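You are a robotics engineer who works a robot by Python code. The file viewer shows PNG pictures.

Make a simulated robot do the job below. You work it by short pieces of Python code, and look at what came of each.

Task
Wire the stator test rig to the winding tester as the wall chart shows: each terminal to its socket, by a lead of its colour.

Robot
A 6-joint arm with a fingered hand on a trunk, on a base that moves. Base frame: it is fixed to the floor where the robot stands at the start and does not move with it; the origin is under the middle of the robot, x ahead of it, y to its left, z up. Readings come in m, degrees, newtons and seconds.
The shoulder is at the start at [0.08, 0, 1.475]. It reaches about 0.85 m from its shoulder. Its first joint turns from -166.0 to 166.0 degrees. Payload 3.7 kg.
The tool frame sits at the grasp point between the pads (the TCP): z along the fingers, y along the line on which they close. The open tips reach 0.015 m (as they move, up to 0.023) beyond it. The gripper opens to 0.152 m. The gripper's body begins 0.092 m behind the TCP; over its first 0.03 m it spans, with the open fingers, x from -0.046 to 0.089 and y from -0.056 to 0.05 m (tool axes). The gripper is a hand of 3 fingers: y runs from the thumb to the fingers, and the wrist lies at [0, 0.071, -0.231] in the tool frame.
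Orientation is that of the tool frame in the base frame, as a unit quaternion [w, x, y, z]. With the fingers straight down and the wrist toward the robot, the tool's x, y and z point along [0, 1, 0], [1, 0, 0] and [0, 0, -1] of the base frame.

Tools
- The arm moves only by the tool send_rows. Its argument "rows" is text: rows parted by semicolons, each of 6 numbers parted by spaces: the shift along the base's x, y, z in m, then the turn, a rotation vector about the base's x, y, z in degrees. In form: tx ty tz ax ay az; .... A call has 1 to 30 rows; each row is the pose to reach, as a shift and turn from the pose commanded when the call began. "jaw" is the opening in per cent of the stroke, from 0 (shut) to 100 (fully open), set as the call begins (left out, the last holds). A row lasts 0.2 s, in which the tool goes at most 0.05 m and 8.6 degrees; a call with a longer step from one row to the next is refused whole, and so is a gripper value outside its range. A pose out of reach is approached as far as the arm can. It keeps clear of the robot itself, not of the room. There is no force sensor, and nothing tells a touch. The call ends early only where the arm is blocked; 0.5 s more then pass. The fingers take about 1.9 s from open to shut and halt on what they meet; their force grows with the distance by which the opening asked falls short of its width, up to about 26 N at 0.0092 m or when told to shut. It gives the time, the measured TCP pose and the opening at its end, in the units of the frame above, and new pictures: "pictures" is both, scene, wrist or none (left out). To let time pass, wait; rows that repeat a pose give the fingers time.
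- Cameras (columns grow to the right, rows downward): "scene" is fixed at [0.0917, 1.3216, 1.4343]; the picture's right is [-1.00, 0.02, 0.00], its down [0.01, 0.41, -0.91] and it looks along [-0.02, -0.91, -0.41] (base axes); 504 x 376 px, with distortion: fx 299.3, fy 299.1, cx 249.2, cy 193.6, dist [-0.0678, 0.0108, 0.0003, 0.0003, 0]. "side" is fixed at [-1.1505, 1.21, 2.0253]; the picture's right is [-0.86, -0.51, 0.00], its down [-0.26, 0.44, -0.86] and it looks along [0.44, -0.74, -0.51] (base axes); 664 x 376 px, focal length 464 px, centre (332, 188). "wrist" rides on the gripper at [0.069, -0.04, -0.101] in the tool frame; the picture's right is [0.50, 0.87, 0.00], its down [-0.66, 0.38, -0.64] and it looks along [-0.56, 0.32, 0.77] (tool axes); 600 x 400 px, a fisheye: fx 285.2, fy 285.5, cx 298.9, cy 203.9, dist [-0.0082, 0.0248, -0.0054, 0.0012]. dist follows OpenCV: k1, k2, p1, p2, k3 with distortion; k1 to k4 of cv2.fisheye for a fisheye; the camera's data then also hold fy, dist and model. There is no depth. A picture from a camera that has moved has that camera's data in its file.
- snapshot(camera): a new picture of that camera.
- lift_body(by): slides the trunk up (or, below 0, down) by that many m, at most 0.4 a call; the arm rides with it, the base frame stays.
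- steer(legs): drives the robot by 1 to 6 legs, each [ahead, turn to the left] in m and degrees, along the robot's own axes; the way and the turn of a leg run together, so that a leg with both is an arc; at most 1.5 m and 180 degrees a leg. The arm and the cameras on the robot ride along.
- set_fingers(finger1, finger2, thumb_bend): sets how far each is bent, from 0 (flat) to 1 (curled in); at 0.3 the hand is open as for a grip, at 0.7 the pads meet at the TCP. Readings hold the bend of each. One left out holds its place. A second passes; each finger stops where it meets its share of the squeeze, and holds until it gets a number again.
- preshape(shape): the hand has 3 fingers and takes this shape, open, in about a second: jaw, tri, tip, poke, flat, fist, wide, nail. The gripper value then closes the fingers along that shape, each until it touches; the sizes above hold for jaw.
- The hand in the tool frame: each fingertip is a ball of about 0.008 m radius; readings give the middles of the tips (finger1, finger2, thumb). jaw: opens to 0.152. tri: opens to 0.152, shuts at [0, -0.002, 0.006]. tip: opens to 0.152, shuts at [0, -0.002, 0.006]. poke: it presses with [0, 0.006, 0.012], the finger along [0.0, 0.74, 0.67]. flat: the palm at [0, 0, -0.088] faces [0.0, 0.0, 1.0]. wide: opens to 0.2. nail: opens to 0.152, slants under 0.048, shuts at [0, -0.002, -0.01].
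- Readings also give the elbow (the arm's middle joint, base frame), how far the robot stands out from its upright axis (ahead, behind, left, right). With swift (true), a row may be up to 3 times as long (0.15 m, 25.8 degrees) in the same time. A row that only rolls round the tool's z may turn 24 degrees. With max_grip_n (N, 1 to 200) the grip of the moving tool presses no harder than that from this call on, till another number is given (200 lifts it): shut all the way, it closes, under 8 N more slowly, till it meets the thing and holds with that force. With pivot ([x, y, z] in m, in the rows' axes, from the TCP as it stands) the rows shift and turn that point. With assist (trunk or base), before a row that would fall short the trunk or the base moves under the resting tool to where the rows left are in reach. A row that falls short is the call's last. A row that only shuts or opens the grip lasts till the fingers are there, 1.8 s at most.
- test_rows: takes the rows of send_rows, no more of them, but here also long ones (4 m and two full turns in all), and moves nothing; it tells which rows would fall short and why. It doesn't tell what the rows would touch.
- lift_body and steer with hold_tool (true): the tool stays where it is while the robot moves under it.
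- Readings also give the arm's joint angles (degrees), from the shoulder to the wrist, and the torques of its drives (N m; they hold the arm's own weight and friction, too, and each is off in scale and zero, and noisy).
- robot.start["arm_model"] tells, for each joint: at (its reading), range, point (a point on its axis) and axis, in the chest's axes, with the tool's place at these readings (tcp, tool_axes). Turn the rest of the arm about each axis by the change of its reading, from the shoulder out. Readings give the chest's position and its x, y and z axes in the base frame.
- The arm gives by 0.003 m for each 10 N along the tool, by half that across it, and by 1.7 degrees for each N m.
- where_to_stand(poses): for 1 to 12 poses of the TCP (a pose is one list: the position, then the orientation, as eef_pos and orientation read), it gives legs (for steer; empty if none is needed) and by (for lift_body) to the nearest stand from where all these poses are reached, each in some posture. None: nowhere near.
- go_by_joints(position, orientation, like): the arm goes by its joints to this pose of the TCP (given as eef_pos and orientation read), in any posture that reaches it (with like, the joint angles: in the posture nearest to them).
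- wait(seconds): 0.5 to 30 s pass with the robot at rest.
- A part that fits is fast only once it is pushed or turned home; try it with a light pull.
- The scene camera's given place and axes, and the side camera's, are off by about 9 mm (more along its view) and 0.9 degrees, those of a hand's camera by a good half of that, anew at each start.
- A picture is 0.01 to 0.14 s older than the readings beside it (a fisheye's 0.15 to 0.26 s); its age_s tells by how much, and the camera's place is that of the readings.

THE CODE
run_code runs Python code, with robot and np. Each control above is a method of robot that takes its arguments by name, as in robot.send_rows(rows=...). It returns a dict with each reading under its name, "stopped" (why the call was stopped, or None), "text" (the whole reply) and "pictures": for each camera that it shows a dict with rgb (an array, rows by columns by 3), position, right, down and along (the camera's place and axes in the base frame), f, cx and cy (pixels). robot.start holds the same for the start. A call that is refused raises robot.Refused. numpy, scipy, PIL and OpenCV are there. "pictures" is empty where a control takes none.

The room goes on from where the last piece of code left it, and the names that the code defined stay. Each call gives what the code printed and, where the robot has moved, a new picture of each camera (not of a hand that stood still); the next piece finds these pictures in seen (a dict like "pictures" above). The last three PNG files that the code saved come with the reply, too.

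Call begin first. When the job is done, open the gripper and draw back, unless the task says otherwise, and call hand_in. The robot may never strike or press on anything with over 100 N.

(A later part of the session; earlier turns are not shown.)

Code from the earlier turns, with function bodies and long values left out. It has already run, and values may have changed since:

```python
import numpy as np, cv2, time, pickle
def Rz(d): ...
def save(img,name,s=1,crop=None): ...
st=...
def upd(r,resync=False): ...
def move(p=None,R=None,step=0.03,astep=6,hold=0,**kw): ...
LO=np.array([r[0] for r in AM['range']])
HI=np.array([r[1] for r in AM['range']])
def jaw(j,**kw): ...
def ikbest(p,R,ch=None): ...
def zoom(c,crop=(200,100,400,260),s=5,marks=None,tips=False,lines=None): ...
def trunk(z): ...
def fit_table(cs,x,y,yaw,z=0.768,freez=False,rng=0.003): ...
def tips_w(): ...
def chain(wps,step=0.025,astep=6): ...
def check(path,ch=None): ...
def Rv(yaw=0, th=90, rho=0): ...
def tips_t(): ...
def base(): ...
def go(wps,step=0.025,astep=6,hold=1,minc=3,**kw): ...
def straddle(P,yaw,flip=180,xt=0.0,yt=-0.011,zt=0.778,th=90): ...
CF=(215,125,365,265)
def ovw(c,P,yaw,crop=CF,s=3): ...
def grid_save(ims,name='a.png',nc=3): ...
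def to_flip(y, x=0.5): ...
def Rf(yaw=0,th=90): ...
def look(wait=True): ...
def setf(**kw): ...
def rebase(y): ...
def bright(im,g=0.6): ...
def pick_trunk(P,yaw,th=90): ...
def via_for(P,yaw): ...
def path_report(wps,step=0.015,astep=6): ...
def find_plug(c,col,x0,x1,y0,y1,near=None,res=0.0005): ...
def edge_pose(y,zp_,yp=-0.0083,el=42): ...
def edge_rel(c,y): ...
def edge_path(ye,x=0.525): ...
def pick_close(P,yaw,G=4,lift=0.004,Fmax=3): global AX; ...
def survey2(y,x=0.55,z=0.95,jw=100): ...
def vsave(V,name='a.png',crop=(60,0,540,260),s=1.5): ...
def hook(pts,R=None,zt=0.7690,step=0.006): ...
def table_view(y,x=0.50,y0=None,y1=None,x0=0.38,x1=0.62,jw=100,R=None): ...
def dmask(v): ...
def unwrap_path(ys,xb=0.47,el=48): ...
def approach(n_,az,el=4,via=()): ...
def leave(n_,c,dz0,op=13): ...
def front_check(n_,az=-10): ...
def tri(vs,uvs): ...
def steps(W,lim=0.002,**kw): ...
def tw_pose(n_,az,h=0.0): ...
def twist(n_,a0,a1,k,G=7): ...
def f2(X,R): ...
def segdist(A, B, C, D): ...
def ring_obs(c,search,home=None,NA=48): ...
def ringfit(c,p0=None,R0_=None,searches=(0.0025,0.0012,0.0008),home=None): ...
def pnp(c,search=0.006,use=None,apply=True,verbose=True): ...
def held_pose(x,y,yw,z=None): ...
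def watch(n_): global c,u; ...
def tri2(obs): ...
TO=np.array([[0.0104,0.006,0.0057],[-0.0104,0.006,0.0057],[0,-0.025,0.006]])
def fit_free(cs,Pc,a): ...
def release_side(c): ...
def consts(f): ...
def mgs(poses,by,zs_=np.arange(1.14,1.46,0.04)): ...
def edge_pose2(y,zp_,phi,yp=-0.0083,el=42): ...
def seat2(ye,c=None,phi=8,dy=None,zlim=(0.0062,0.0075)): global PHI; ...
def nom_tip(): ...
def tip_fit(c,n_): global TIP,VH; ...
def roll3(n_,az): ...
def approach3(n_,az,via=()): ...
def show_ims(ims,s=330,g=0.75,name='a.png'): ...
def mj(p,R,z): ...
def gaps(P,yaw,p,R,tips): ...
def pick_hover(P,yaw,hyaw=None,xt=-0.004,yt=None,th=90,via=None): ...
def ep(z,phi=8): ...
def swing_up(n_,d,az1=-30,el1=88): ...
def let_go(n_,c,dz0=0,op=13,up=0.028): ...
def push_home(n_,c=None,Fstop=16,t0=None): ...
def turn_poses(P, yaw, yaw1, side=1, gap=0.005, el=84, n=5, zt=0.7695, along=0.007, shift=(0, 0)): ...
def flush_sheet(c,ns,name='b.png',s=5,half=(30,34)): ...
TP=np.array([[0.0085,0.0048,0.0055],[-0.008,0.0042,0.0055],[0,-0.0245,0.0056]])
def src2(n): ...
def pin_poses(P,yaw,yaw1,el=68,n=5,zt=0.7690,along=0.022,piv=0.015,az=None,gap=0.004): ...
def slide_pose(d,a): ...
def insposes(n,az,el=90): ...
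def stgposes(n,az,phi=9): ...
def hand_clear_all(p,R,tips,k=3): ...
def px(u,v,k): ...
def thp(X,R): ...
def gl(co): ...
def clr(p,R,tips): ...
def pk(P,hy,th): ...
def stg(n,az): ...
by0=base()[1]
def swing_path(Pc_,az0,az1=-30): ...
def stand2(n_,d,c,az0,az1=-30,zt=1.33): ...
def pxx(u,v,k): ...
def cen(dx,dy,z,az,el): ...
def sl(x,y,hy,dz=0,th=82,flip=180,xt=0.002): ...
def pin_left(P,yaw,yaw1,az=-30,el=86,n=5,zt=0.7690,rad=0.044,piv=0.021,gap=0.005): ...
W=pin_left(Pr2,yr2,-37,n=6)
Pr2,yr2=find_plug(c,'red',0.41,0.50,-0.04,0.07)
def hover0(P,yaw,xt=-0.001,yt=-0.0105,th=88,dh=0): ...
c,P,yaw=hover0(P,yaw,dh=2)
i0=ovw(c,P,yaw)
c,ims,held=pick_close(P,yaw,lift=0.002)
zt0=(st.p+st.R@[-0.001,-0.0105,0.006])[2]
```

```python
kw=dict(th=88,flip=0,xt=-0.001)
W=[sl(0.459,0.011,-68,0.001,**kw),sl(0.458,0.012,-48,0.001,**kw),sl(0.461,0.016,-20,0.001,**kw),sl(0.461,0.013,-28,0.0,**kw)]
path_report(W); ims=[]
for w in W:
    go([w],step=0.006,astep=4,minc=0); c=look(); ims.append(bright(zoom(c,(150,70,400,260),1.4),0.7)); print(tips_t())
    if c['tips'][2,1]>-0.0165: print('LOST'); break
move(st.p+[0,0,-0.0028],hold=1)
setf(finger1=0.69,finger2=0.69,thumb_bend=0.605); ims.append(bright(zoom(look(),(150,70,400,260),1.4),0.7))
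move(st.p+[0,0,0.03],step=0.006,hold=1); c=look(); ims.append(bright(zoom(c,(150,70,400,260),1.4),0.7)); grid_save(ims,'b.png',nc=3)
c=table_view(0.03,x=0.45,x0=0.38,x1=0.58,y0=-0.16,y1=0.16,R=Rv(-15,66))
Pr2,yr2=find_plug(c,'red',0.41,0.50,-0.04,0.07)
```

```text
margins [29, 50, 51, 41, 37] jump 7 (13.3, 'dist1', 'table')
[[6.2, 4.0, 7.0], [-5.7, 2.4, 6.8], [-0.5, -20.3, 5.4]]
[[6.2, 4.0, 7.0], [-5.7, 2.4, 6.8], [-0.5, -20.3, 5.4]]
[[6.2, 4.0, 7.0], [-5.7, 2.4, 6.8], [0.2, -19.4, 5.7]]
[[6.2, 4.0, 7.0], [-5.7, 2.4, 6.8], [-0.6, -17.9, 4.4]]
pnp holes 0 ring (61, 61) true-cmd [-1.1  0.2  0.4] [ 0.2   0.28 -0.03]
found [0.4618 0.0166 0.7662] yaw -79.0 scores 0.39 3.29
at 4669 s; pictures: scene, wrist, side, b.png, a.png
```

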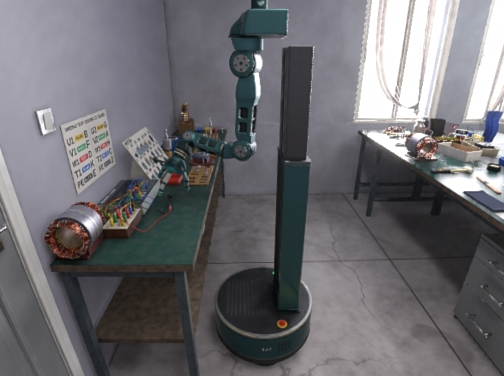

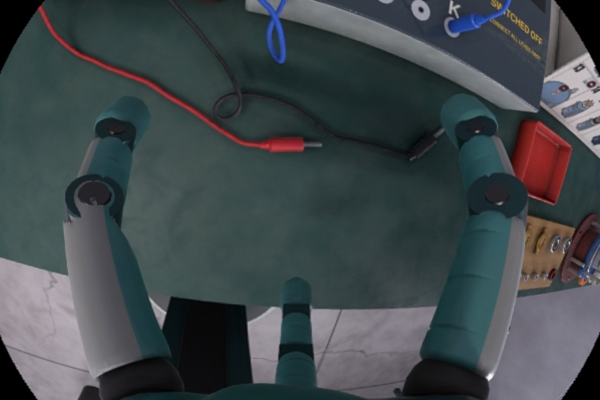

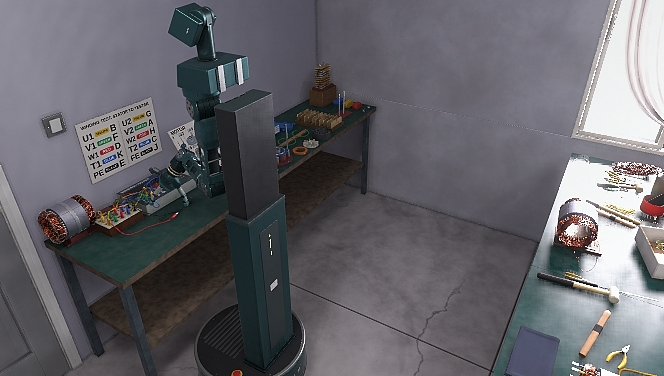

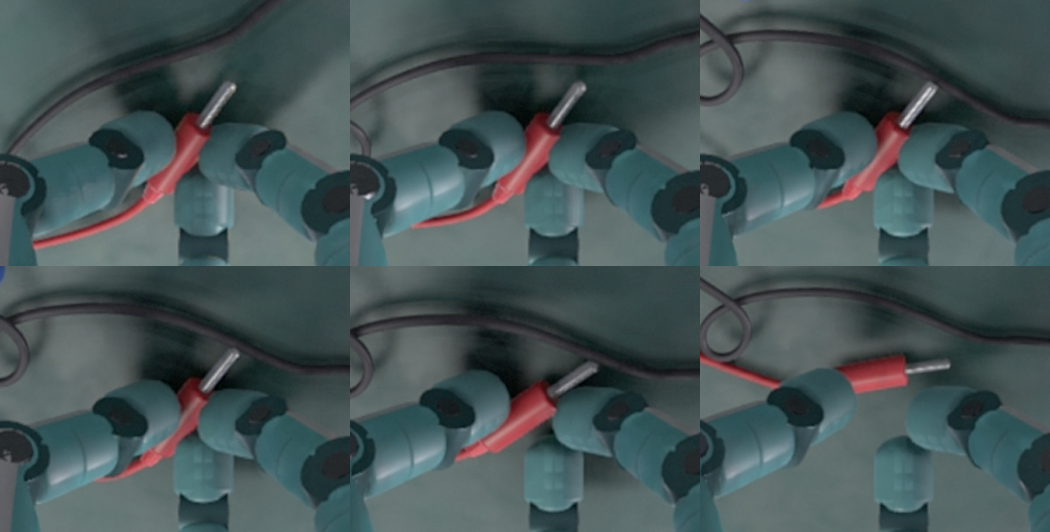

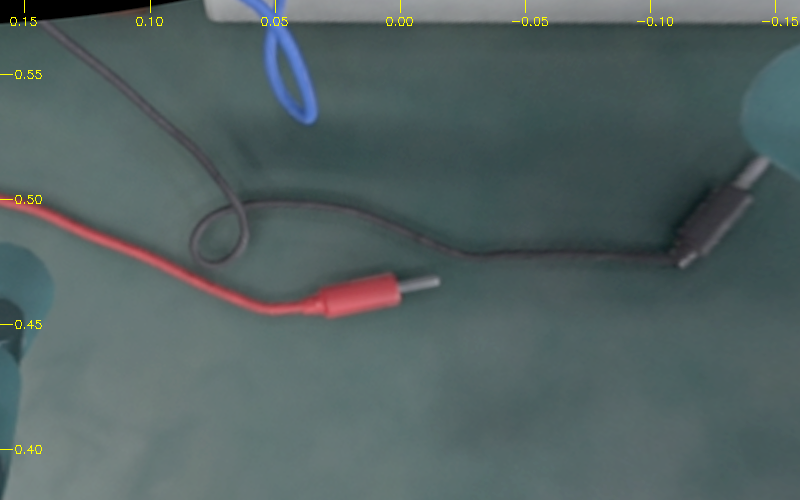

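```python
by0=base()[1]
for by in (0.20,0.26,0.32,0.38):
    print('by',by,'pick',[(hy,mgs(pk(Pr2,hy,86),by)) for hy in (-79,-72,-65)],'edge',[mgs([edge_pose(y_,0.005)],by) for y_ in (0.195,-0.035)],'stgH',[(a,mgs(stg('H',a),by)) for a in (3,-3)],'stgJ',[(a,mgs(stg('J',a),by)) for a in (-20,)],'insH',[(a,mgs(insposes('H',a),by)) for a in (-30,-45,-60)])
```

```text
by 0.2 pick [(-79, '-8@1.34'), (-72, '2@1.38'), (-65, '3@1.38')] edge ['44@1.46', '38@1.42'] stgH [(3, '26@1.30'), (-3, '33@1.30')] stgJ [(-20, '52@1.26')] insH [(-30, '13@1.26'), (-45, '24@1.30'), (-60, '30@1.30')]
by 0.26 pick [(-79, '-1@1.34'), (-72, '0@1.34'), (-65, '1@1.34')] edge ['42@1.46', '36@1.38'] stgH [(3, '20@1.22'), (-3, '27@1.26')] stgJ [(-20, '46@1.26')] insH [(-30, '9@1.18'), (-45, '18@1.22'), (-60, '28@1.26')]
by 0.32 pick [(-79, '0@1.30'), (-72, '0@1.30'), (-65, '2@1.30')] edge ['41@1.42', '28@1.34'] stgH [(3, '16@1.18'), (-3, '23@1.22')] stgJ [(-20, '41@1.22')] insH [(-30, '-99@1.14'), (-45, '-99@1.14'), (-60, '21@1.14')]
by 0.38 pick [(-79, '-4@1.22'), (-72, '-3@1.22'), (-65, '5@1.26')] edge ['43@1.42', '25@1.26'] stgH [(3, '-99@1.14'), (-3, '18@1.14')] stgJ [(-20, '35@1.14')] insH [(-30, '-99@1.14'), (-45, '-99@1.14'), (-60, '-99@1.14')]
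at 4669 s; pictures: none, as the robot has not moved
```

```python
jaw(20); P,yaw=Pr2,yr2
c,P,yaw=hover0(P,yaw,dh=0); i0=ovw(c,P,yaw)
c,ims,held=pick_close(P,yaw,lift=0.002)
zt0=(st.p+st.R@[-0.001,-0.0105,0.006])[2]; print(zt0,tips_w()[:,2])
W=[sl(0.445,0.03,-62,0.001,**kw),sl(0.44,0.08,-42,0.001,**kw),sl(0.45,0.13,-22,0.001,**kw),sl(0.475,0.16,-5,0.001,**kw),sl(0.50,0.17,8,0.001,**kw)]
path_report(W); ims=[]
if held:
    for w in W:
        go([w],step=0.007,astep=4,minc=0); c=look(); ims.append(cv2.resize(bright(c['rgb'],0.7),(450,300))); print(tips_t())
        if c['tips'][2,1]>-0.0165: print('LOST'); break
    grid_save(ims,nc=3)
```

```text
[('table', 11.8, 'dist1'), ('tester', 58.9, 'kn2')]
pnp holes 0 ring None true-cmd [ 0.6 -0.5 -0.2] [-0.28 -0.25 -0.05]
plug [0.4611 0.0165 0.7662] yaw -78.1 score 3.20
down at 0.768 [0.77   0.7692 0.7697] [-2.  -0.2  5.6]
plug [0.4613 0.0161 0.7662] yaw -78.5 score 3.21 tool [ -0.8 -10.7   8.6]
[[6.1, 3.9, 7.1], [-5.2, 4.3, 5.9], [0.5, -19.6, 5.3]]
[[6.1, 3.9, 7.1], [-5.2, 4.3, 5.9], [-0.1, -20.0, 5.8]]
HELD
0.7724651005032974 [0.7716 0.7724 0.7728]
margins [35, 52, 52, 47, 41, 38] jump 7 (14.1, 'dist0', 'table')
[[6.1, 3.9, 7.1], [-5.2, 4.3, 5.9], [-0.1, -20.0, 5.8]]
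[[6.1, 3.9, 7.1], [-5.2, 4.3, 5.9], [-0.1, -20.0, 5.8]]
[[6.1, 3.9, 7.1], [-5.2, 4.3, 5.9], [-0.1, -20.0, 5.8]]
[[6.1, 3.9, 7.1], [-5.2, 4.3, 5.9], [-0.1, -20.0, 5.8]]
[[6.1, 3.9, 7.1], [-5.2, 4.3, 5.9], [-0.1, -20.0, 5.8]]
at 4700 s; pictures: scene, wrist, side, a.png
```

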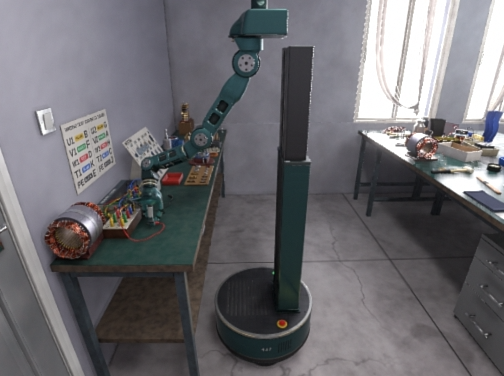

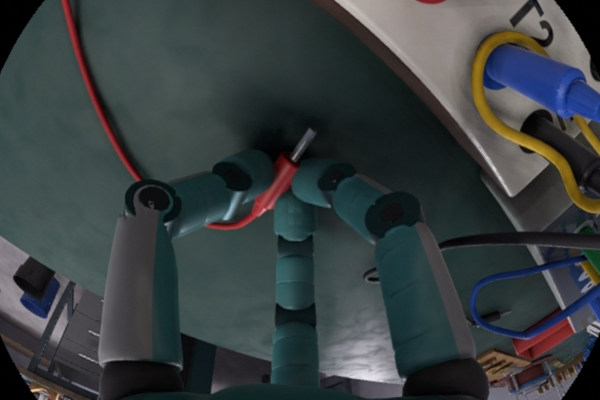

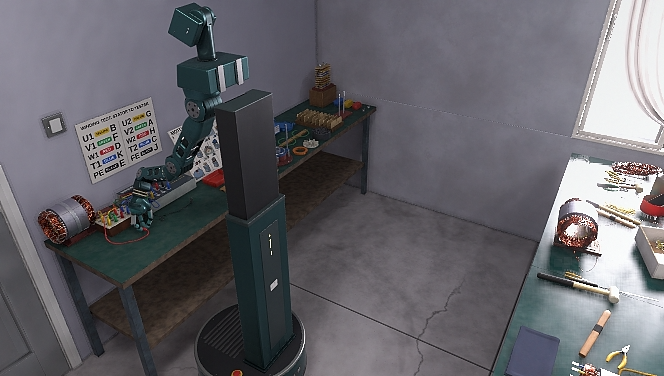

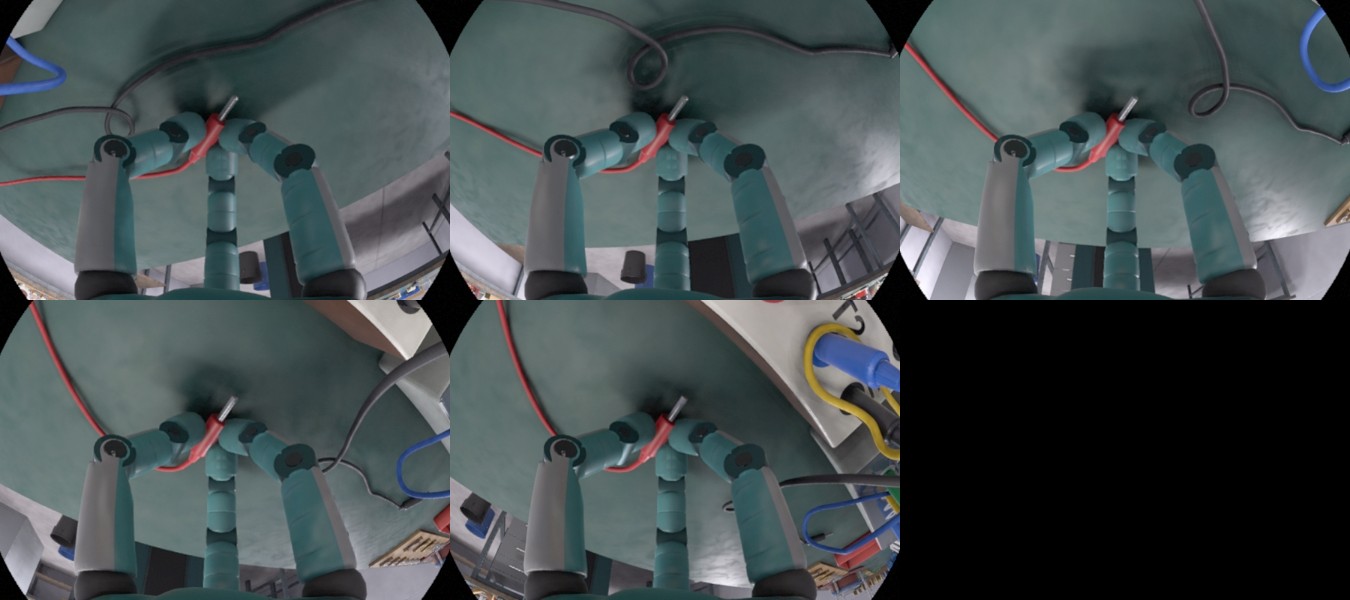

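```python
W=[sl(0.505,0.172,28,0.001,**kw),sl(0.507,0.165,-8,0.0,**kw)]; path_report(W); ims=[]
go([W[0]],step=0.007,astep=4,minc=0); upd(robot.wait(seconds=1.5)); ims.append(bright(zoom(look(),(130,70,400,270),1.3),0.7)); print(tips_t())
go([W[1]],step=0.007,astep=4,minc=0); ims.append(bright(zoom(look(),(130,70,400,270),1.3),0.7)); print(tips_t())
move(st.p+[0,0,-0.0028],hold=1)
setf(finger1=0.69,finger2=0.69,thumb_bend=0.605); ims.append(bright(zoom(look(),(130,70,400,270),1.3),0.7))
move(st.p+[-0.005,0,0.03],step=0.006,hold=1); c=look(); ims.append(bright(zoom(c,(130,70,400,270),1.3),0.7)); grid_save(ims,'b.png',nc=4)
c=table_view(0.18,x=0.48,x0=0.38,x1=0.62,y0=0.02,y1=0.38)
Pr2,yr2=find_plug(c,'red',0.46,0.55,0.11,0.21)
```

```text
margins [36, -99, 35, 45] jump 11 (13.8, 'dist0', 'table')
Traceback (most recent call last):
  File "code562", line 2, in <module>
    go([W[0]],step=0.007,astep=4,minc=0); upd(robot.wait(seconds=1.5)); ims.append(bright(zoom(look(),(130,70,400,270),1.3),0.7)); print(tips_t())
    ~~^^^^^^^^^^^^^^^^^^^^^^^^^^^^^^^^^^
RuntimeError: path margin -99 jump 6
at 4700 s; pictures: none, as the robot has not moved
```

```python
best=None
for hy in (26,24,22,20,18,16,14,12):
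    w=sl(0.503,0.172,hy,0.001,**kw); m,j=check(chain([w],0.007,4))
    if m>8 and j<15: best=w; print(hy,m,j); break
ims=[]
if best: go([best],step=0.007,astep=4,minc=0)
upd(robot.wait(seconds=1.5)); ims.append(bright(zoom(look(),(130,70,400,270),1.3),0.7)); print(tips_t())
go([sl(0.507,0.165,-8,0.0,**kw)],step=0.007,astep=4,minc=0); ims.append(bright(zoom(look(),(130,70,400,270),1.3),0.7)); print(tips_t())
move(st.p+[0,0,-0.0028],hold=1)
setf(finger1=0.69,finger2=0.69,thumb_bend=0.605); ims.append(bright(zoom(look(),(130,70,400,270),1.3),0.7))
move(st.p+[-0.005,0,0.03],step=0.006,hold=1); c=look(); ims.append(bright(zoom(c,(130,70,400,270),1.3),0.7)); grid_save(ims,'b.png',nc=4)
c=table_view(0.18,x=0.48,x0=0.38,x1=0.62,y0=0.02,y1=0.38)
Pr2,yr2=find_plug(c,'red',0.46,0.55,0.11,0.21)
```

```text
24 17 10
[[6.1, 3.9, 7.1], [-5.2, 4.3, 5.9], [-0.1, -20.0, 5.8]]
[[6.1, 3.9, 7.1], [-5.2, 4.3, 5.9], [-0.1, -20.0, 5.8]]
pnp holes 0 ring (209, 244) true-cmd [ 1.1 -0.8 -0.2] [-0.   -0.26  0.32]
found [0.5064 0.1605 0.7662] yaw -33.3 scores 0.39 3.46
at 4715 s; pictures: scene, wrist, side, b.png, a.png
```

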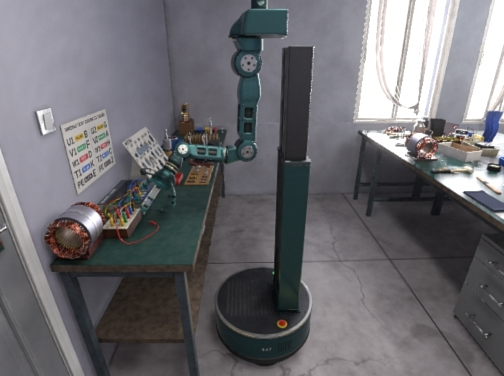

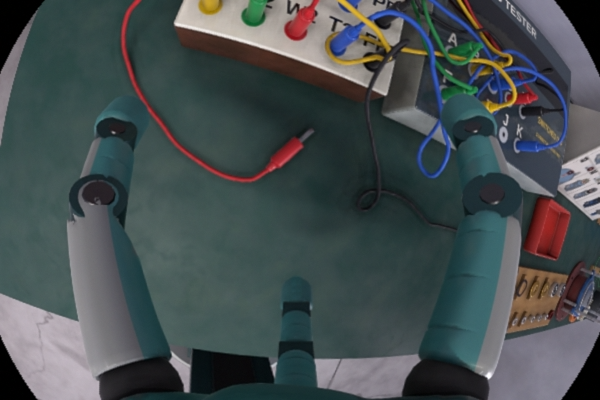

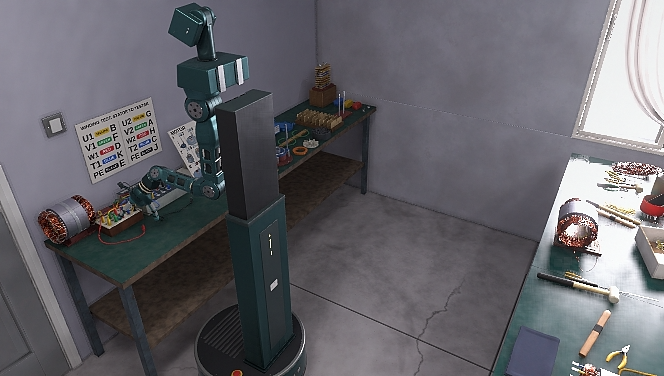

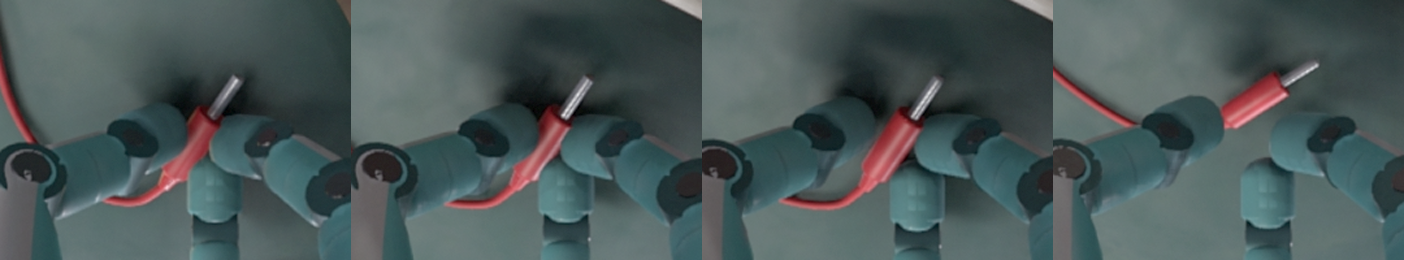

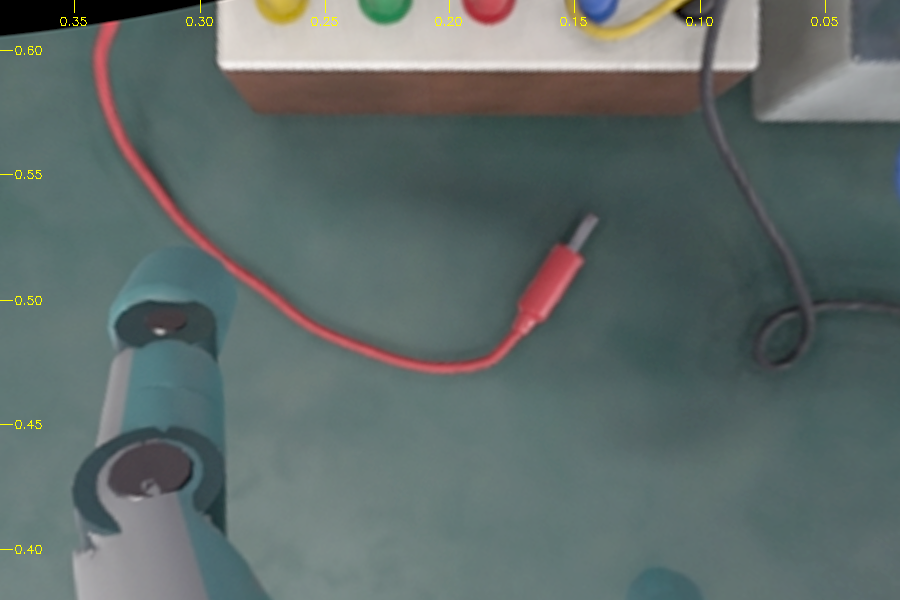

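```python
P,yaw=Pr2,yr2
def fine(poses,by): return mgs(poses,by,zs_=np.arange(1.30,1.47,0.01))
for by in (by0,0.14,0.18):
    print(by,[(hy,th,fine(pk(P,hy,th),by)) for hy in (-33,-27,-22) for th in (88,83)])
for hy in (-27,-24,-22):
    print(hy,gaps(P,yaw,*straddle(P,hy,xt=-0.005,yt=-0.0105,zt=0.77,th=86),TP))
```

```text
0.0772 [(-33, 88, '0@1.36'), (-33, 83, '4@1.38'), (-27, 88, '3@1.37'), (-27, 83, '7@1.39'), (-22, 88, '7@1.38'), (-22, 83, '9@1.39')]
0.14 [(-33, 88, '4@1.38'), (-33, 83, '9@1.40'), (-27, 88, '8@1.39'), (-27, 83, '11@1.41'), (-22, 88, '12@1.40'), (-22, 83, '15@1.41')]
0.18 [(-33, 88, '8@1.39'), (-33, 83, '10@1.40'), (-27, 88, '12@1.40'), (-27, 83, '15@1.41'), (-22, 88, '14@1.40'), (-22, 83, '18@1.42')]
-27 [np.float64(-0.3), np.float64(0.9), np.float64(0.5)]
-24 [np.float64(-1.0), np.float64(1.0), np.float64(0.6)]
-22 [np.float64(-1.5), np.float64(1.0), np.float64(0.7)]
at 4715 s; pictures: none, as the robot has not moved
```

```python
jaw(20); to_flip(0.15); print(pick_trunk(P,-26,84))
c,P,yaw=pick_hover(P,yaw,hyaw=-26,xt=-0.0045,via=via_for(P,-26),th=84); save(bright(ovw(c,P,yaw),0.7),'a.png')
```

```text
trunk 1.38 margin 6 (now 1.42: -99)
5.972679487622955
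Traceback (most recent call last):
  File "code565", line 2, in <module>
    c,P,yaw=pick_hover(P,yaw,hyaw=-26,xt=-0.0045,via=via_for(P,-26),th=84); save(bright(ovw(c,P,yaw),0.7),'a.png')
            ~~~~~~~~~~^^^^^^^^^^^^^^^^^^^^^^^^^^^^^^^^^^^^^^^^^^^^^^^^^^^^
RuntimeError: path margin 1 jump 11
at 4730 s; pictures: scene, wrist, side
```

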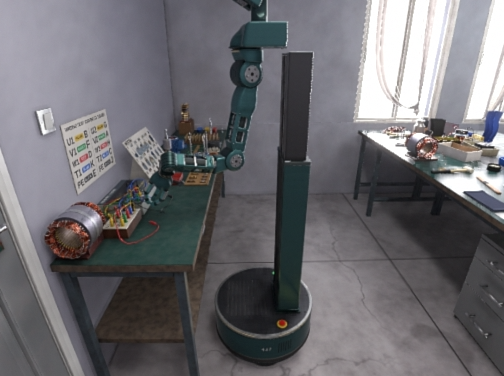

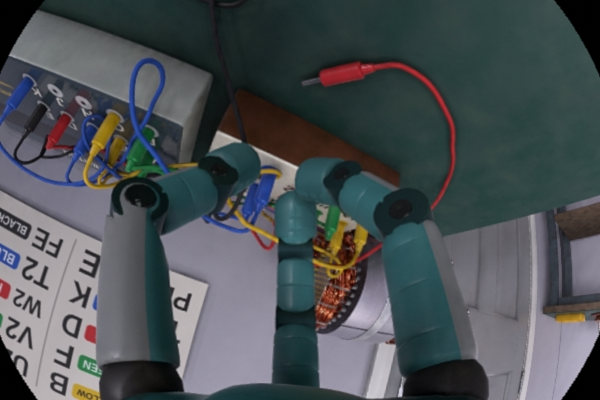

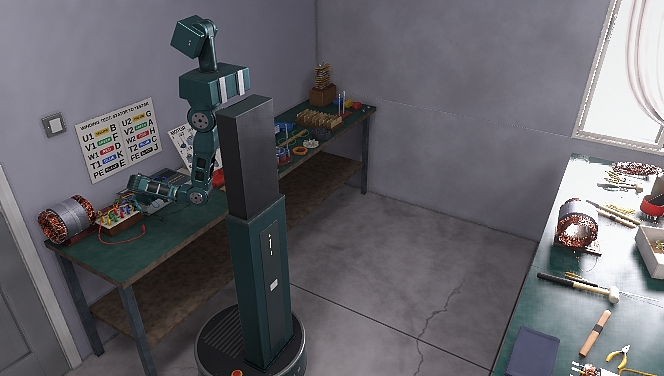

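```python
p_,R_=straddle(P,-26,xt=-0.0045,yt=-0.0105,zt=0.783,th=84)
for hv,el,z in ((-5,68,0.84),(-10,70,0.83),(-15,75,0.825)):
    v=[(np.array([P[0]-0.01,P[1],z]),Rf(hv,el))]; path_report(v+[(p_+[0,0,0.025],R_),(p_,R_),(p_-[0,0,0.018],R_)],step=0.008,astep=4)
print(np.round(ikbest(p_,R_)[0]),np.round(ikbest(p_+[0,0,0.025],R_)[0]))
```

```text
margins [19, 15, 9, 6, 9, 15] jump 7 (4.8, 'dist0', 'table')
margins [19, 15, 11, 7, 8, 13, 19] jump 6 (4.8, 'dist0', 'table')
margins [18, 11, 7, 6, 11, 17] jump 7 (4.8, 'dist0', 'table')
[ -21.   34.    0.   41.  -30. -102.  -40.] [ -21.   32.    0.   51.  -32. -109.  -44.]
at 4730 s; pictures: none, as the robot has not moved
```

```python
c,P,yaw=pick_hover(P,yaw,hyaw=-26,xt=-0.0045,via=[(np.array([P[0]-0.01,P[1],0.83]),Rf(-10,70))],th=84); save(bright(ovw(c,P,yaw),0.7),'a.png')
```

```text
plug [0.507  0.1605 0.7662] yaw -33.6 score 3.19
clearance at surface (9.8, 'dist0', 'table')
at 4735 s; pictures: scene, wrist, side, a.png
```

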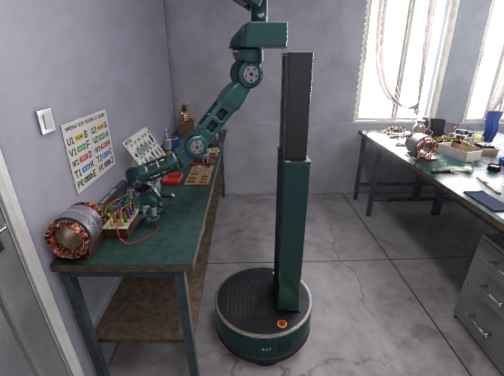

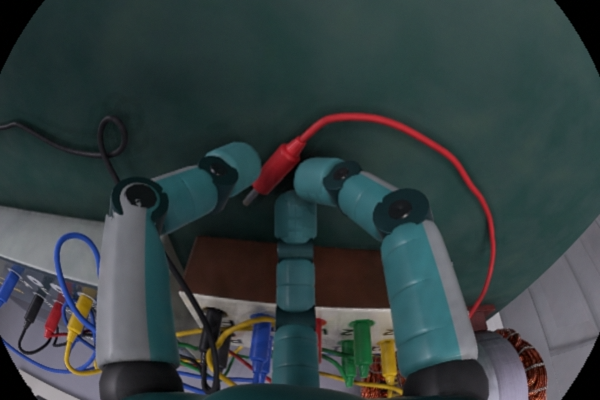

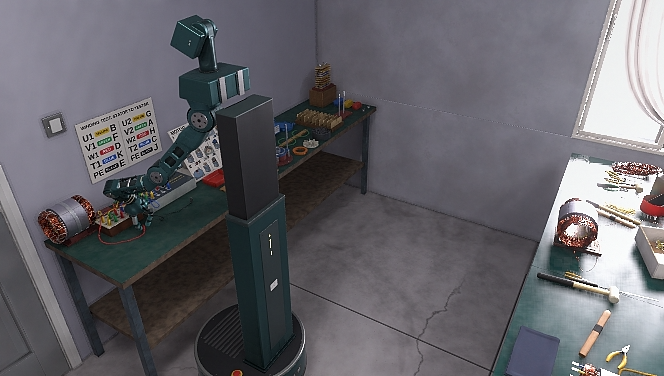

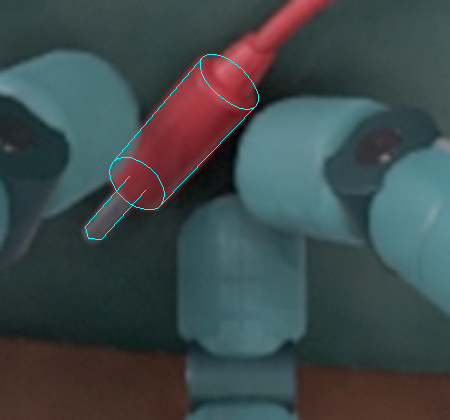

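```python
c,ims,held=pick_close(P,yaw,Fmax=3)
move(st.p+[0,0,0.008],step=0.005,hold=1); c=look(); print(tips_t()); ims.append(zoom(c,CF,3))
grid_save([bright(cv2.resize(i,(330,308)),0.7) for i in ims],nc=4)
path_report(edge_path(0.195),step=0.008,astep=4)
```

```text
down at 0.7690666633932329 [0.7692 0.7714 0.7695] [-1.3  0.7  3.1]
plug [0.5062 0.1611 0.7662] yaw -33.4 score 3.26 tool [ -3.  -10.5   9.7]
[[6.1, 2.4, 6.9], [-6.0, 3.5, 8.8], [-0.1, -20.4, 5.1]]
[[6.0, 2.8, 7.4], [-6.0, 3.5, 8.8], [-0.1, -20.4, 5.1]]
HELD
[[6.0, 2.8, 7.4], [-6.0, 3.5, 8.8], [-0.1, -20.4, 5.1]]
margins [12, 13, 17, 24, 29, 28, 28, 29, 29, 28, 29, 30, 28] jump 5 (19.9, 'dist1', 'plug')
at 4744 s; pictures: scene, wrist, side, a.png
```

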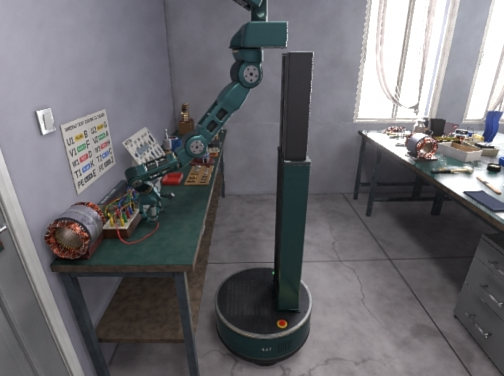

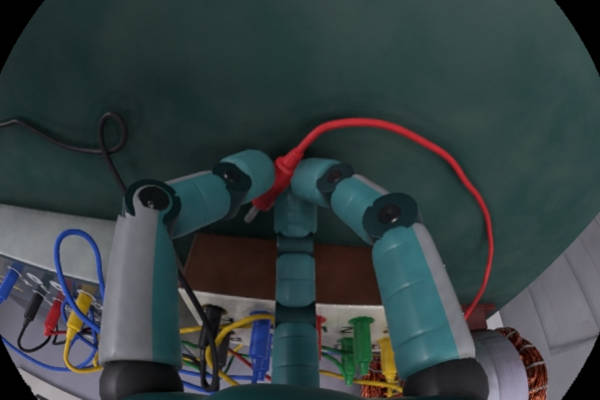

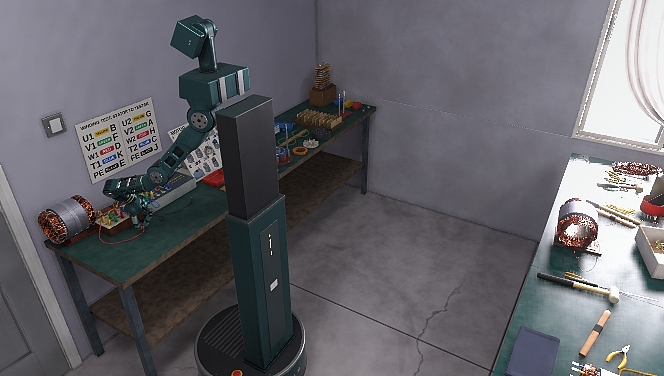

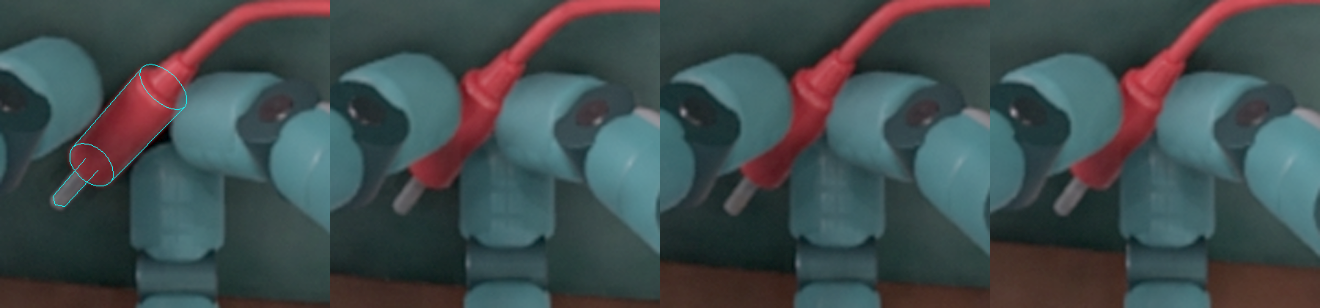

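```python
def to_edge(ye):
    ims=[]
    for w in edge_path(ye):
        go([w],step=0.007,astep=4,minc=1); c=look(); ims.append(zoom(c,CF,3)); print(tips_t())
        if c['tips'][2,1]>-0.0165: print('LOST'); break
    else: print(edge_rel(c,ye))
    grid_save([bright(cv2.resize(i,(270,252)),0.6) for i in ims],nc=5); return c
c=to_edge(0.195)
```

```text
[[6.0, 2.8, 7.4], [-6.0, 3.5, 8.8], [-0.1, -20.4, 5.1]]
[[6.0, 2.8, 7.4], [-5.9, 4.0, 7.5], [-0.1, -20.4, 5.1]]
[[6.0, 2.8, 7.4], [-5.9, 4.0, 7.5], [-0.1, -20.4, 5.1]]
[[6.0, 2.8, 7.4], [-5.9, 4.0, 7.5], [-0.1, -20.4, 5.1]]
[[6.0, 2.8, 7.4], [-5.9, 4.0, 7.5], [-0.1, -20.4, 5.1]]
[-8.3 26.3]
at 4756 s; pictures: scene, wrist, side, a.png
```

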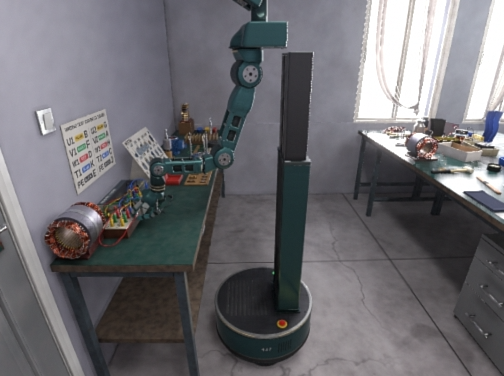

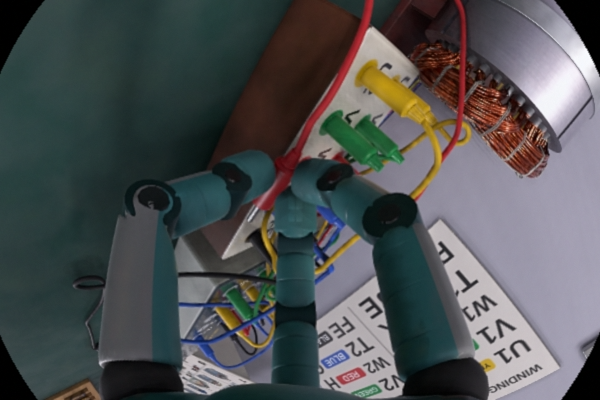

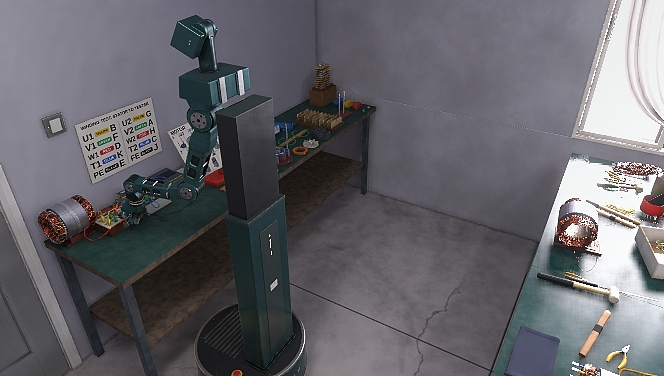

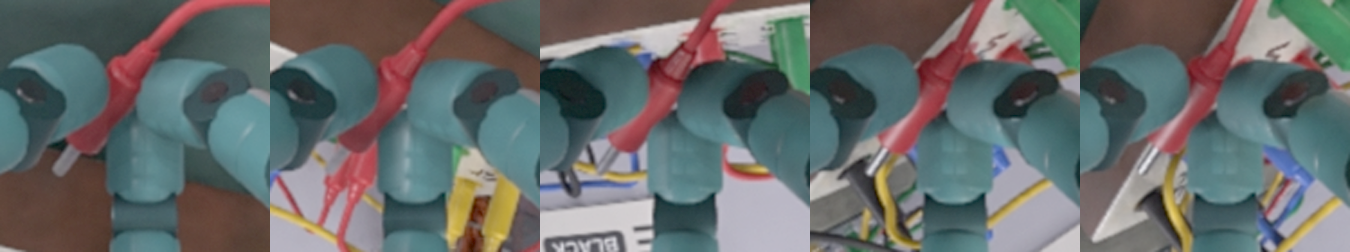

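```python
c,ims,ok=seat2(0.195,c=c,phi=10)
grid_save([bright(cv2.resize(i,(330,308)),0.7) for i in ims],nc=4); print(ok)
```

```text
edge offset -1.2 rel 0.0
z 10.5 [-0.  -1.7 -1.8] [[7.0, 2.8, 7.0], [-5.4, 3.1, 8.0], [0.4, -17.0, 4.7]]
z 9.0 [ 0.  -2.5 -3.7] [[7.0, 2.8, 7.0], [-5.4, 3.1, 8.0], [-0.4, -18.4, 5.0]]
contact at 10.9
to 6.5
[[6.5, 4.6, 7.2], [-7.0, 3.5, 8.9], [0.5, -11.7, 6.0]]
SEAT DOUBTFUL gap 15.8
False
at 4765 s; pictures: scene, wrist, side, a.png
```

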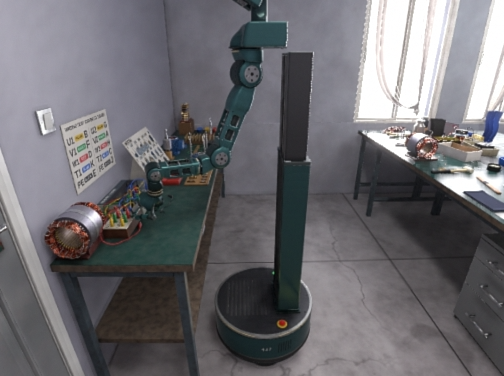

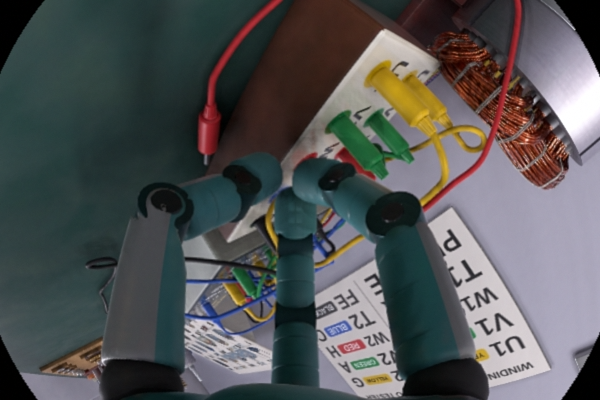

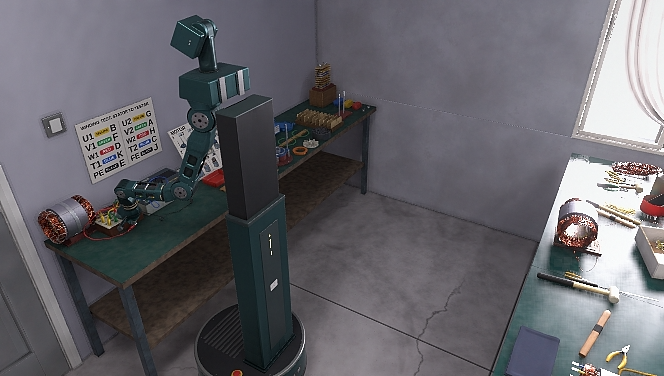

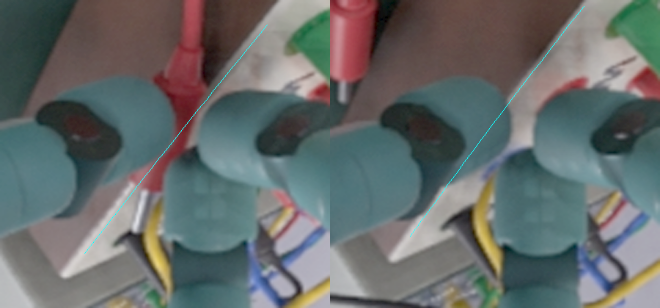

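```python
go([(st.p+[-0.025,0,0.02],st.R),([0.51,0.19,0.89],Rv(0,30)@Rz(-45)),([0.50,0.19,0.91],Rv(-5,35))],step=0.03,astep=8,minc=0)
V=survey2(0.22,x=0.50,z=0.95); vsave(V,'b.png',crop=(60,0,460,260),s=1.7)
c=table_view(0.21,x=0.48,x0=0.42,x1=0.66,y0=0.04,y1=0.40)
```

```text
pnp holes 0 ring (213, 235) true-cmd [-0.   0.6  1.7] [ 0.03 -0.3   0.08]
at 4777 s; pictures: scene, wrist, side, b.png, a.png
```

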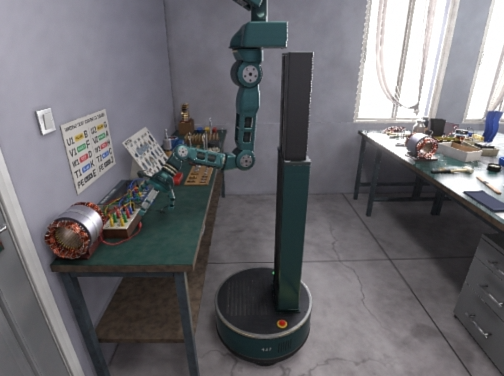

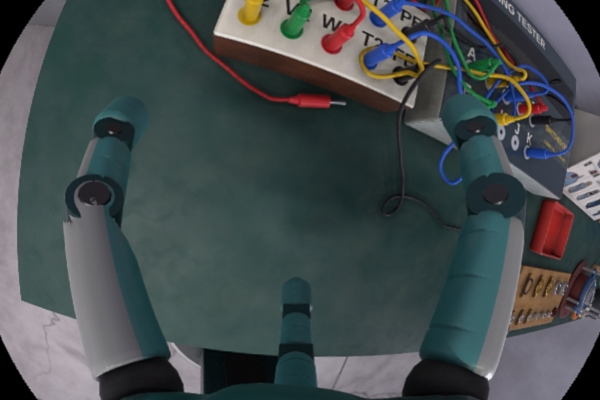

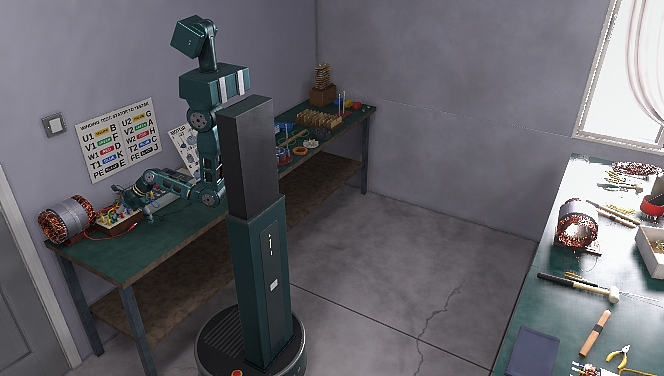

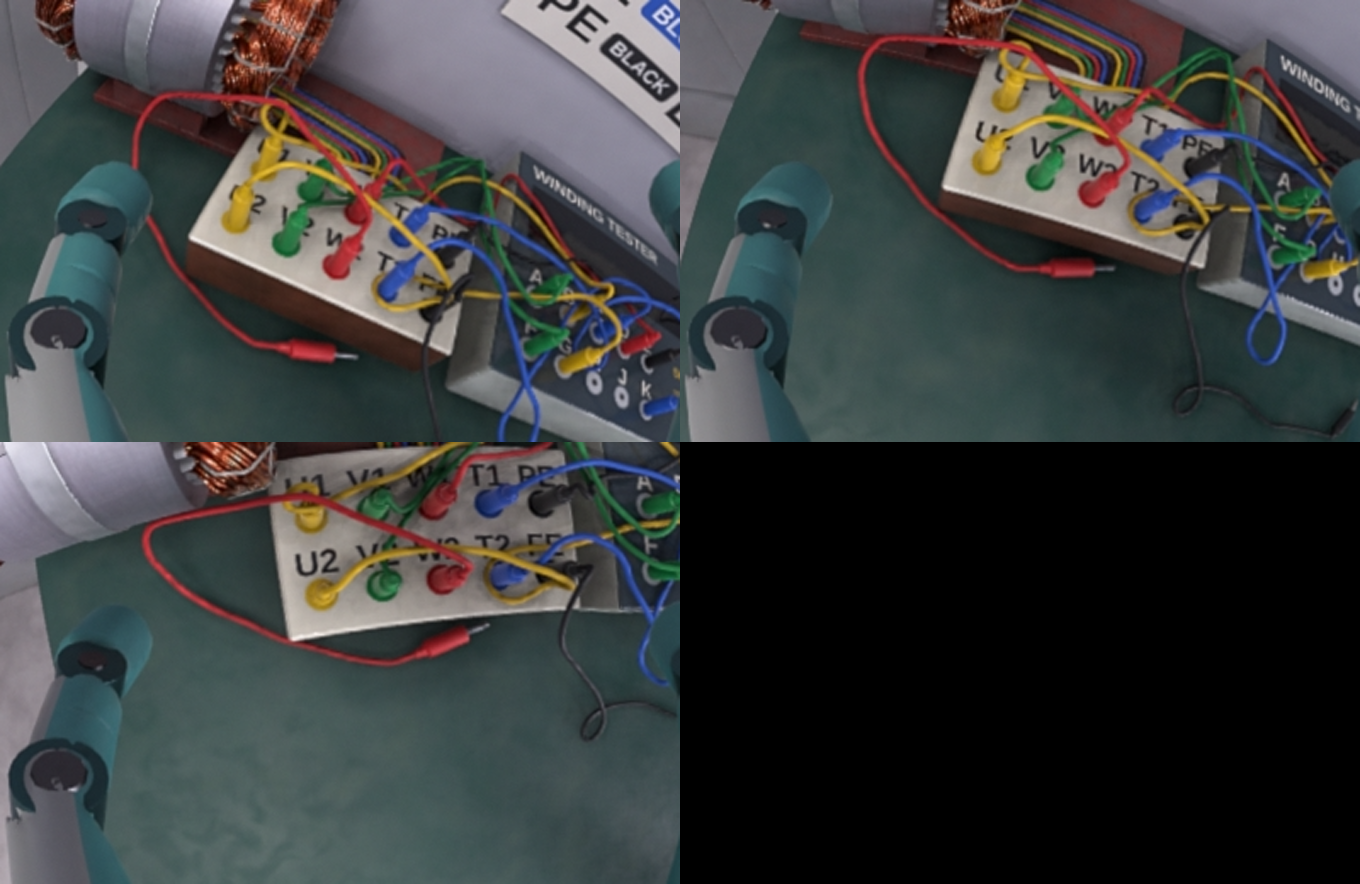

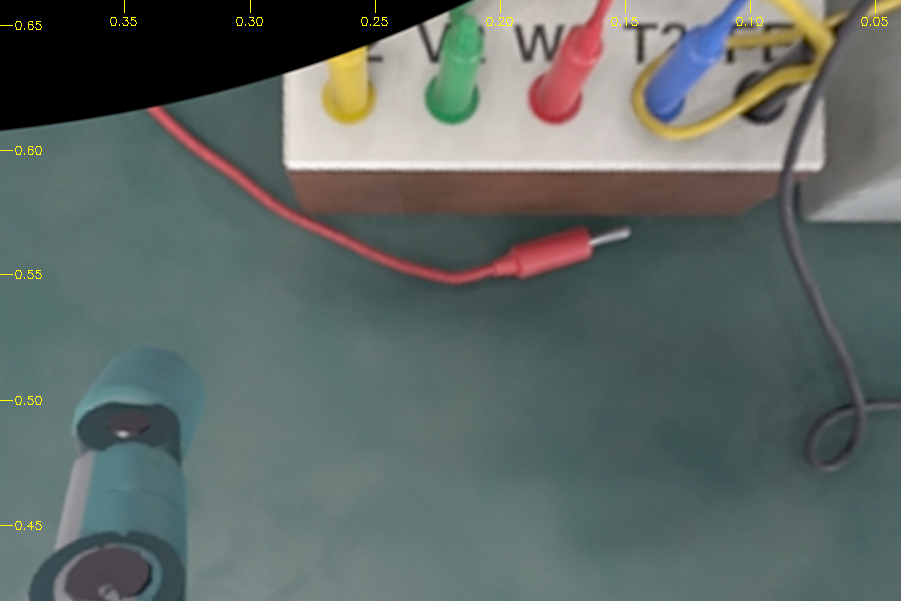

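```python
hook([(0.5615,0.219),(0.540,0.219),(0.520,0.217),(0.500,0.213)],R=Rv(-25,52))
c=table_view(0.21,x=0.48,x0=0.42,x1=0.66,y0=0.04,y1=0.40)
Pr2,yr2=find_plug(c,'red',0.46,0.57,0.13,0.22)
```

```text
[(5.3, 'dist0', 'box')]
pnp holes 0 ring (284, 327) true-cmd [-0.3 -0.4 -1.1] [-0.26 -0.24  0.31]
pnp holes 0 ring (231, 260) true-cmd [ 1.3 -0.6 -1.3] [-0.08 -0.06  0.12]
found [0.5014 0.1755 0.7662] yaw -72.3 scores 0.38 3.65
at 4797 s; pictures: scene, wrist, side, b.png, a.png
```

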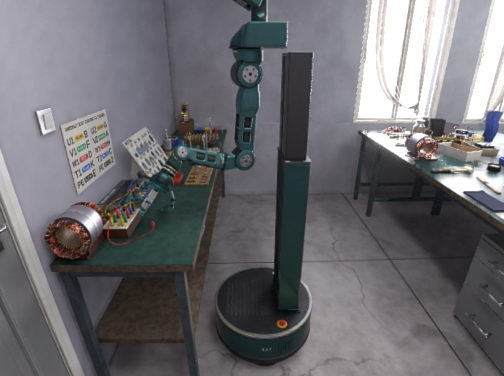

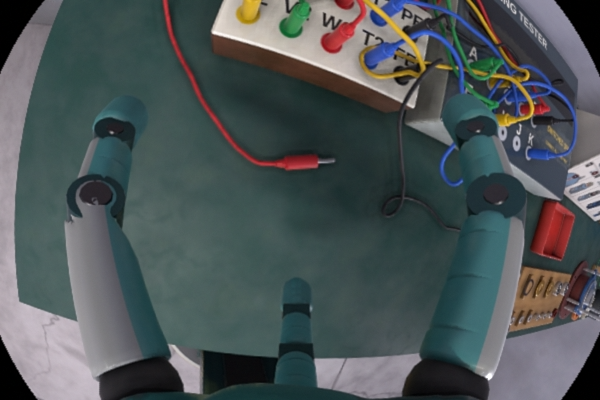

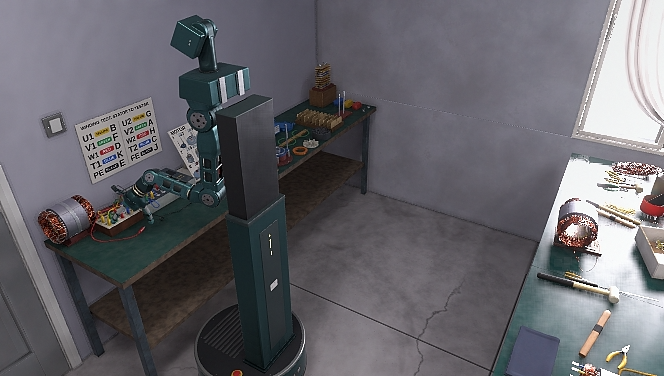

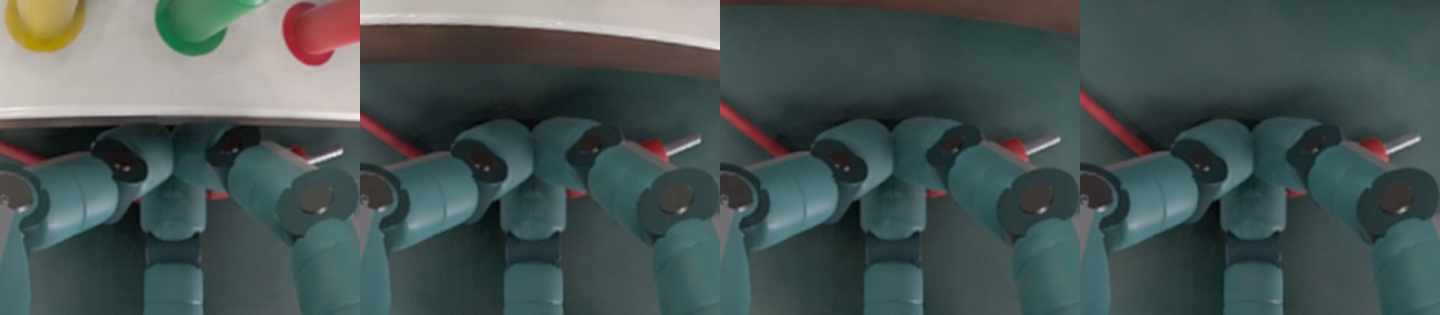

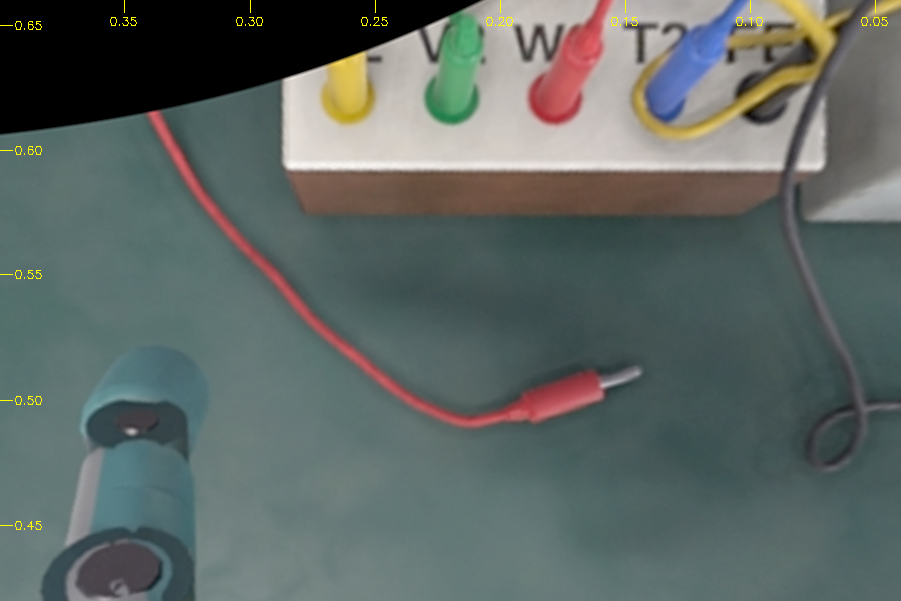

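```python
jaw(25)
go([([0.49,0.15,0.95],Rv(0,45)),([0.50,base()[1],0.96],Rv(0,40))],step=0.03)
rebase(0.16); by0=base()[1]; print(st.p)
trunk(1.42); go([([0.49,0.19,0.95],Rv(-5,50))],step=0.03)
c=table_view(0.19,x=0.48,x0=0.42,x1=0.66,y0=0.04,y1=0.40)
Pr2,yr2=find_plug(c,'red',0.46,0.57,0.13,0.22)
```

```text
tool radius 0.4991 tool z 1.04
base [-0.0004  0.1587  0.7   ] [0.0016, 0.1603, 1.4597]
[0.4974 0.164  1.0398]
pnp holes 0 ring (206, 235) true-cmd [ 0.2 -0.  -0.3] [-0.23 -0.29  0.08]
found [0.5014 0.1757 0.7662] yaw -72.2 scores 0.38 3.62
at 4817 s; pictures: scene, wrist, side, a.png
```

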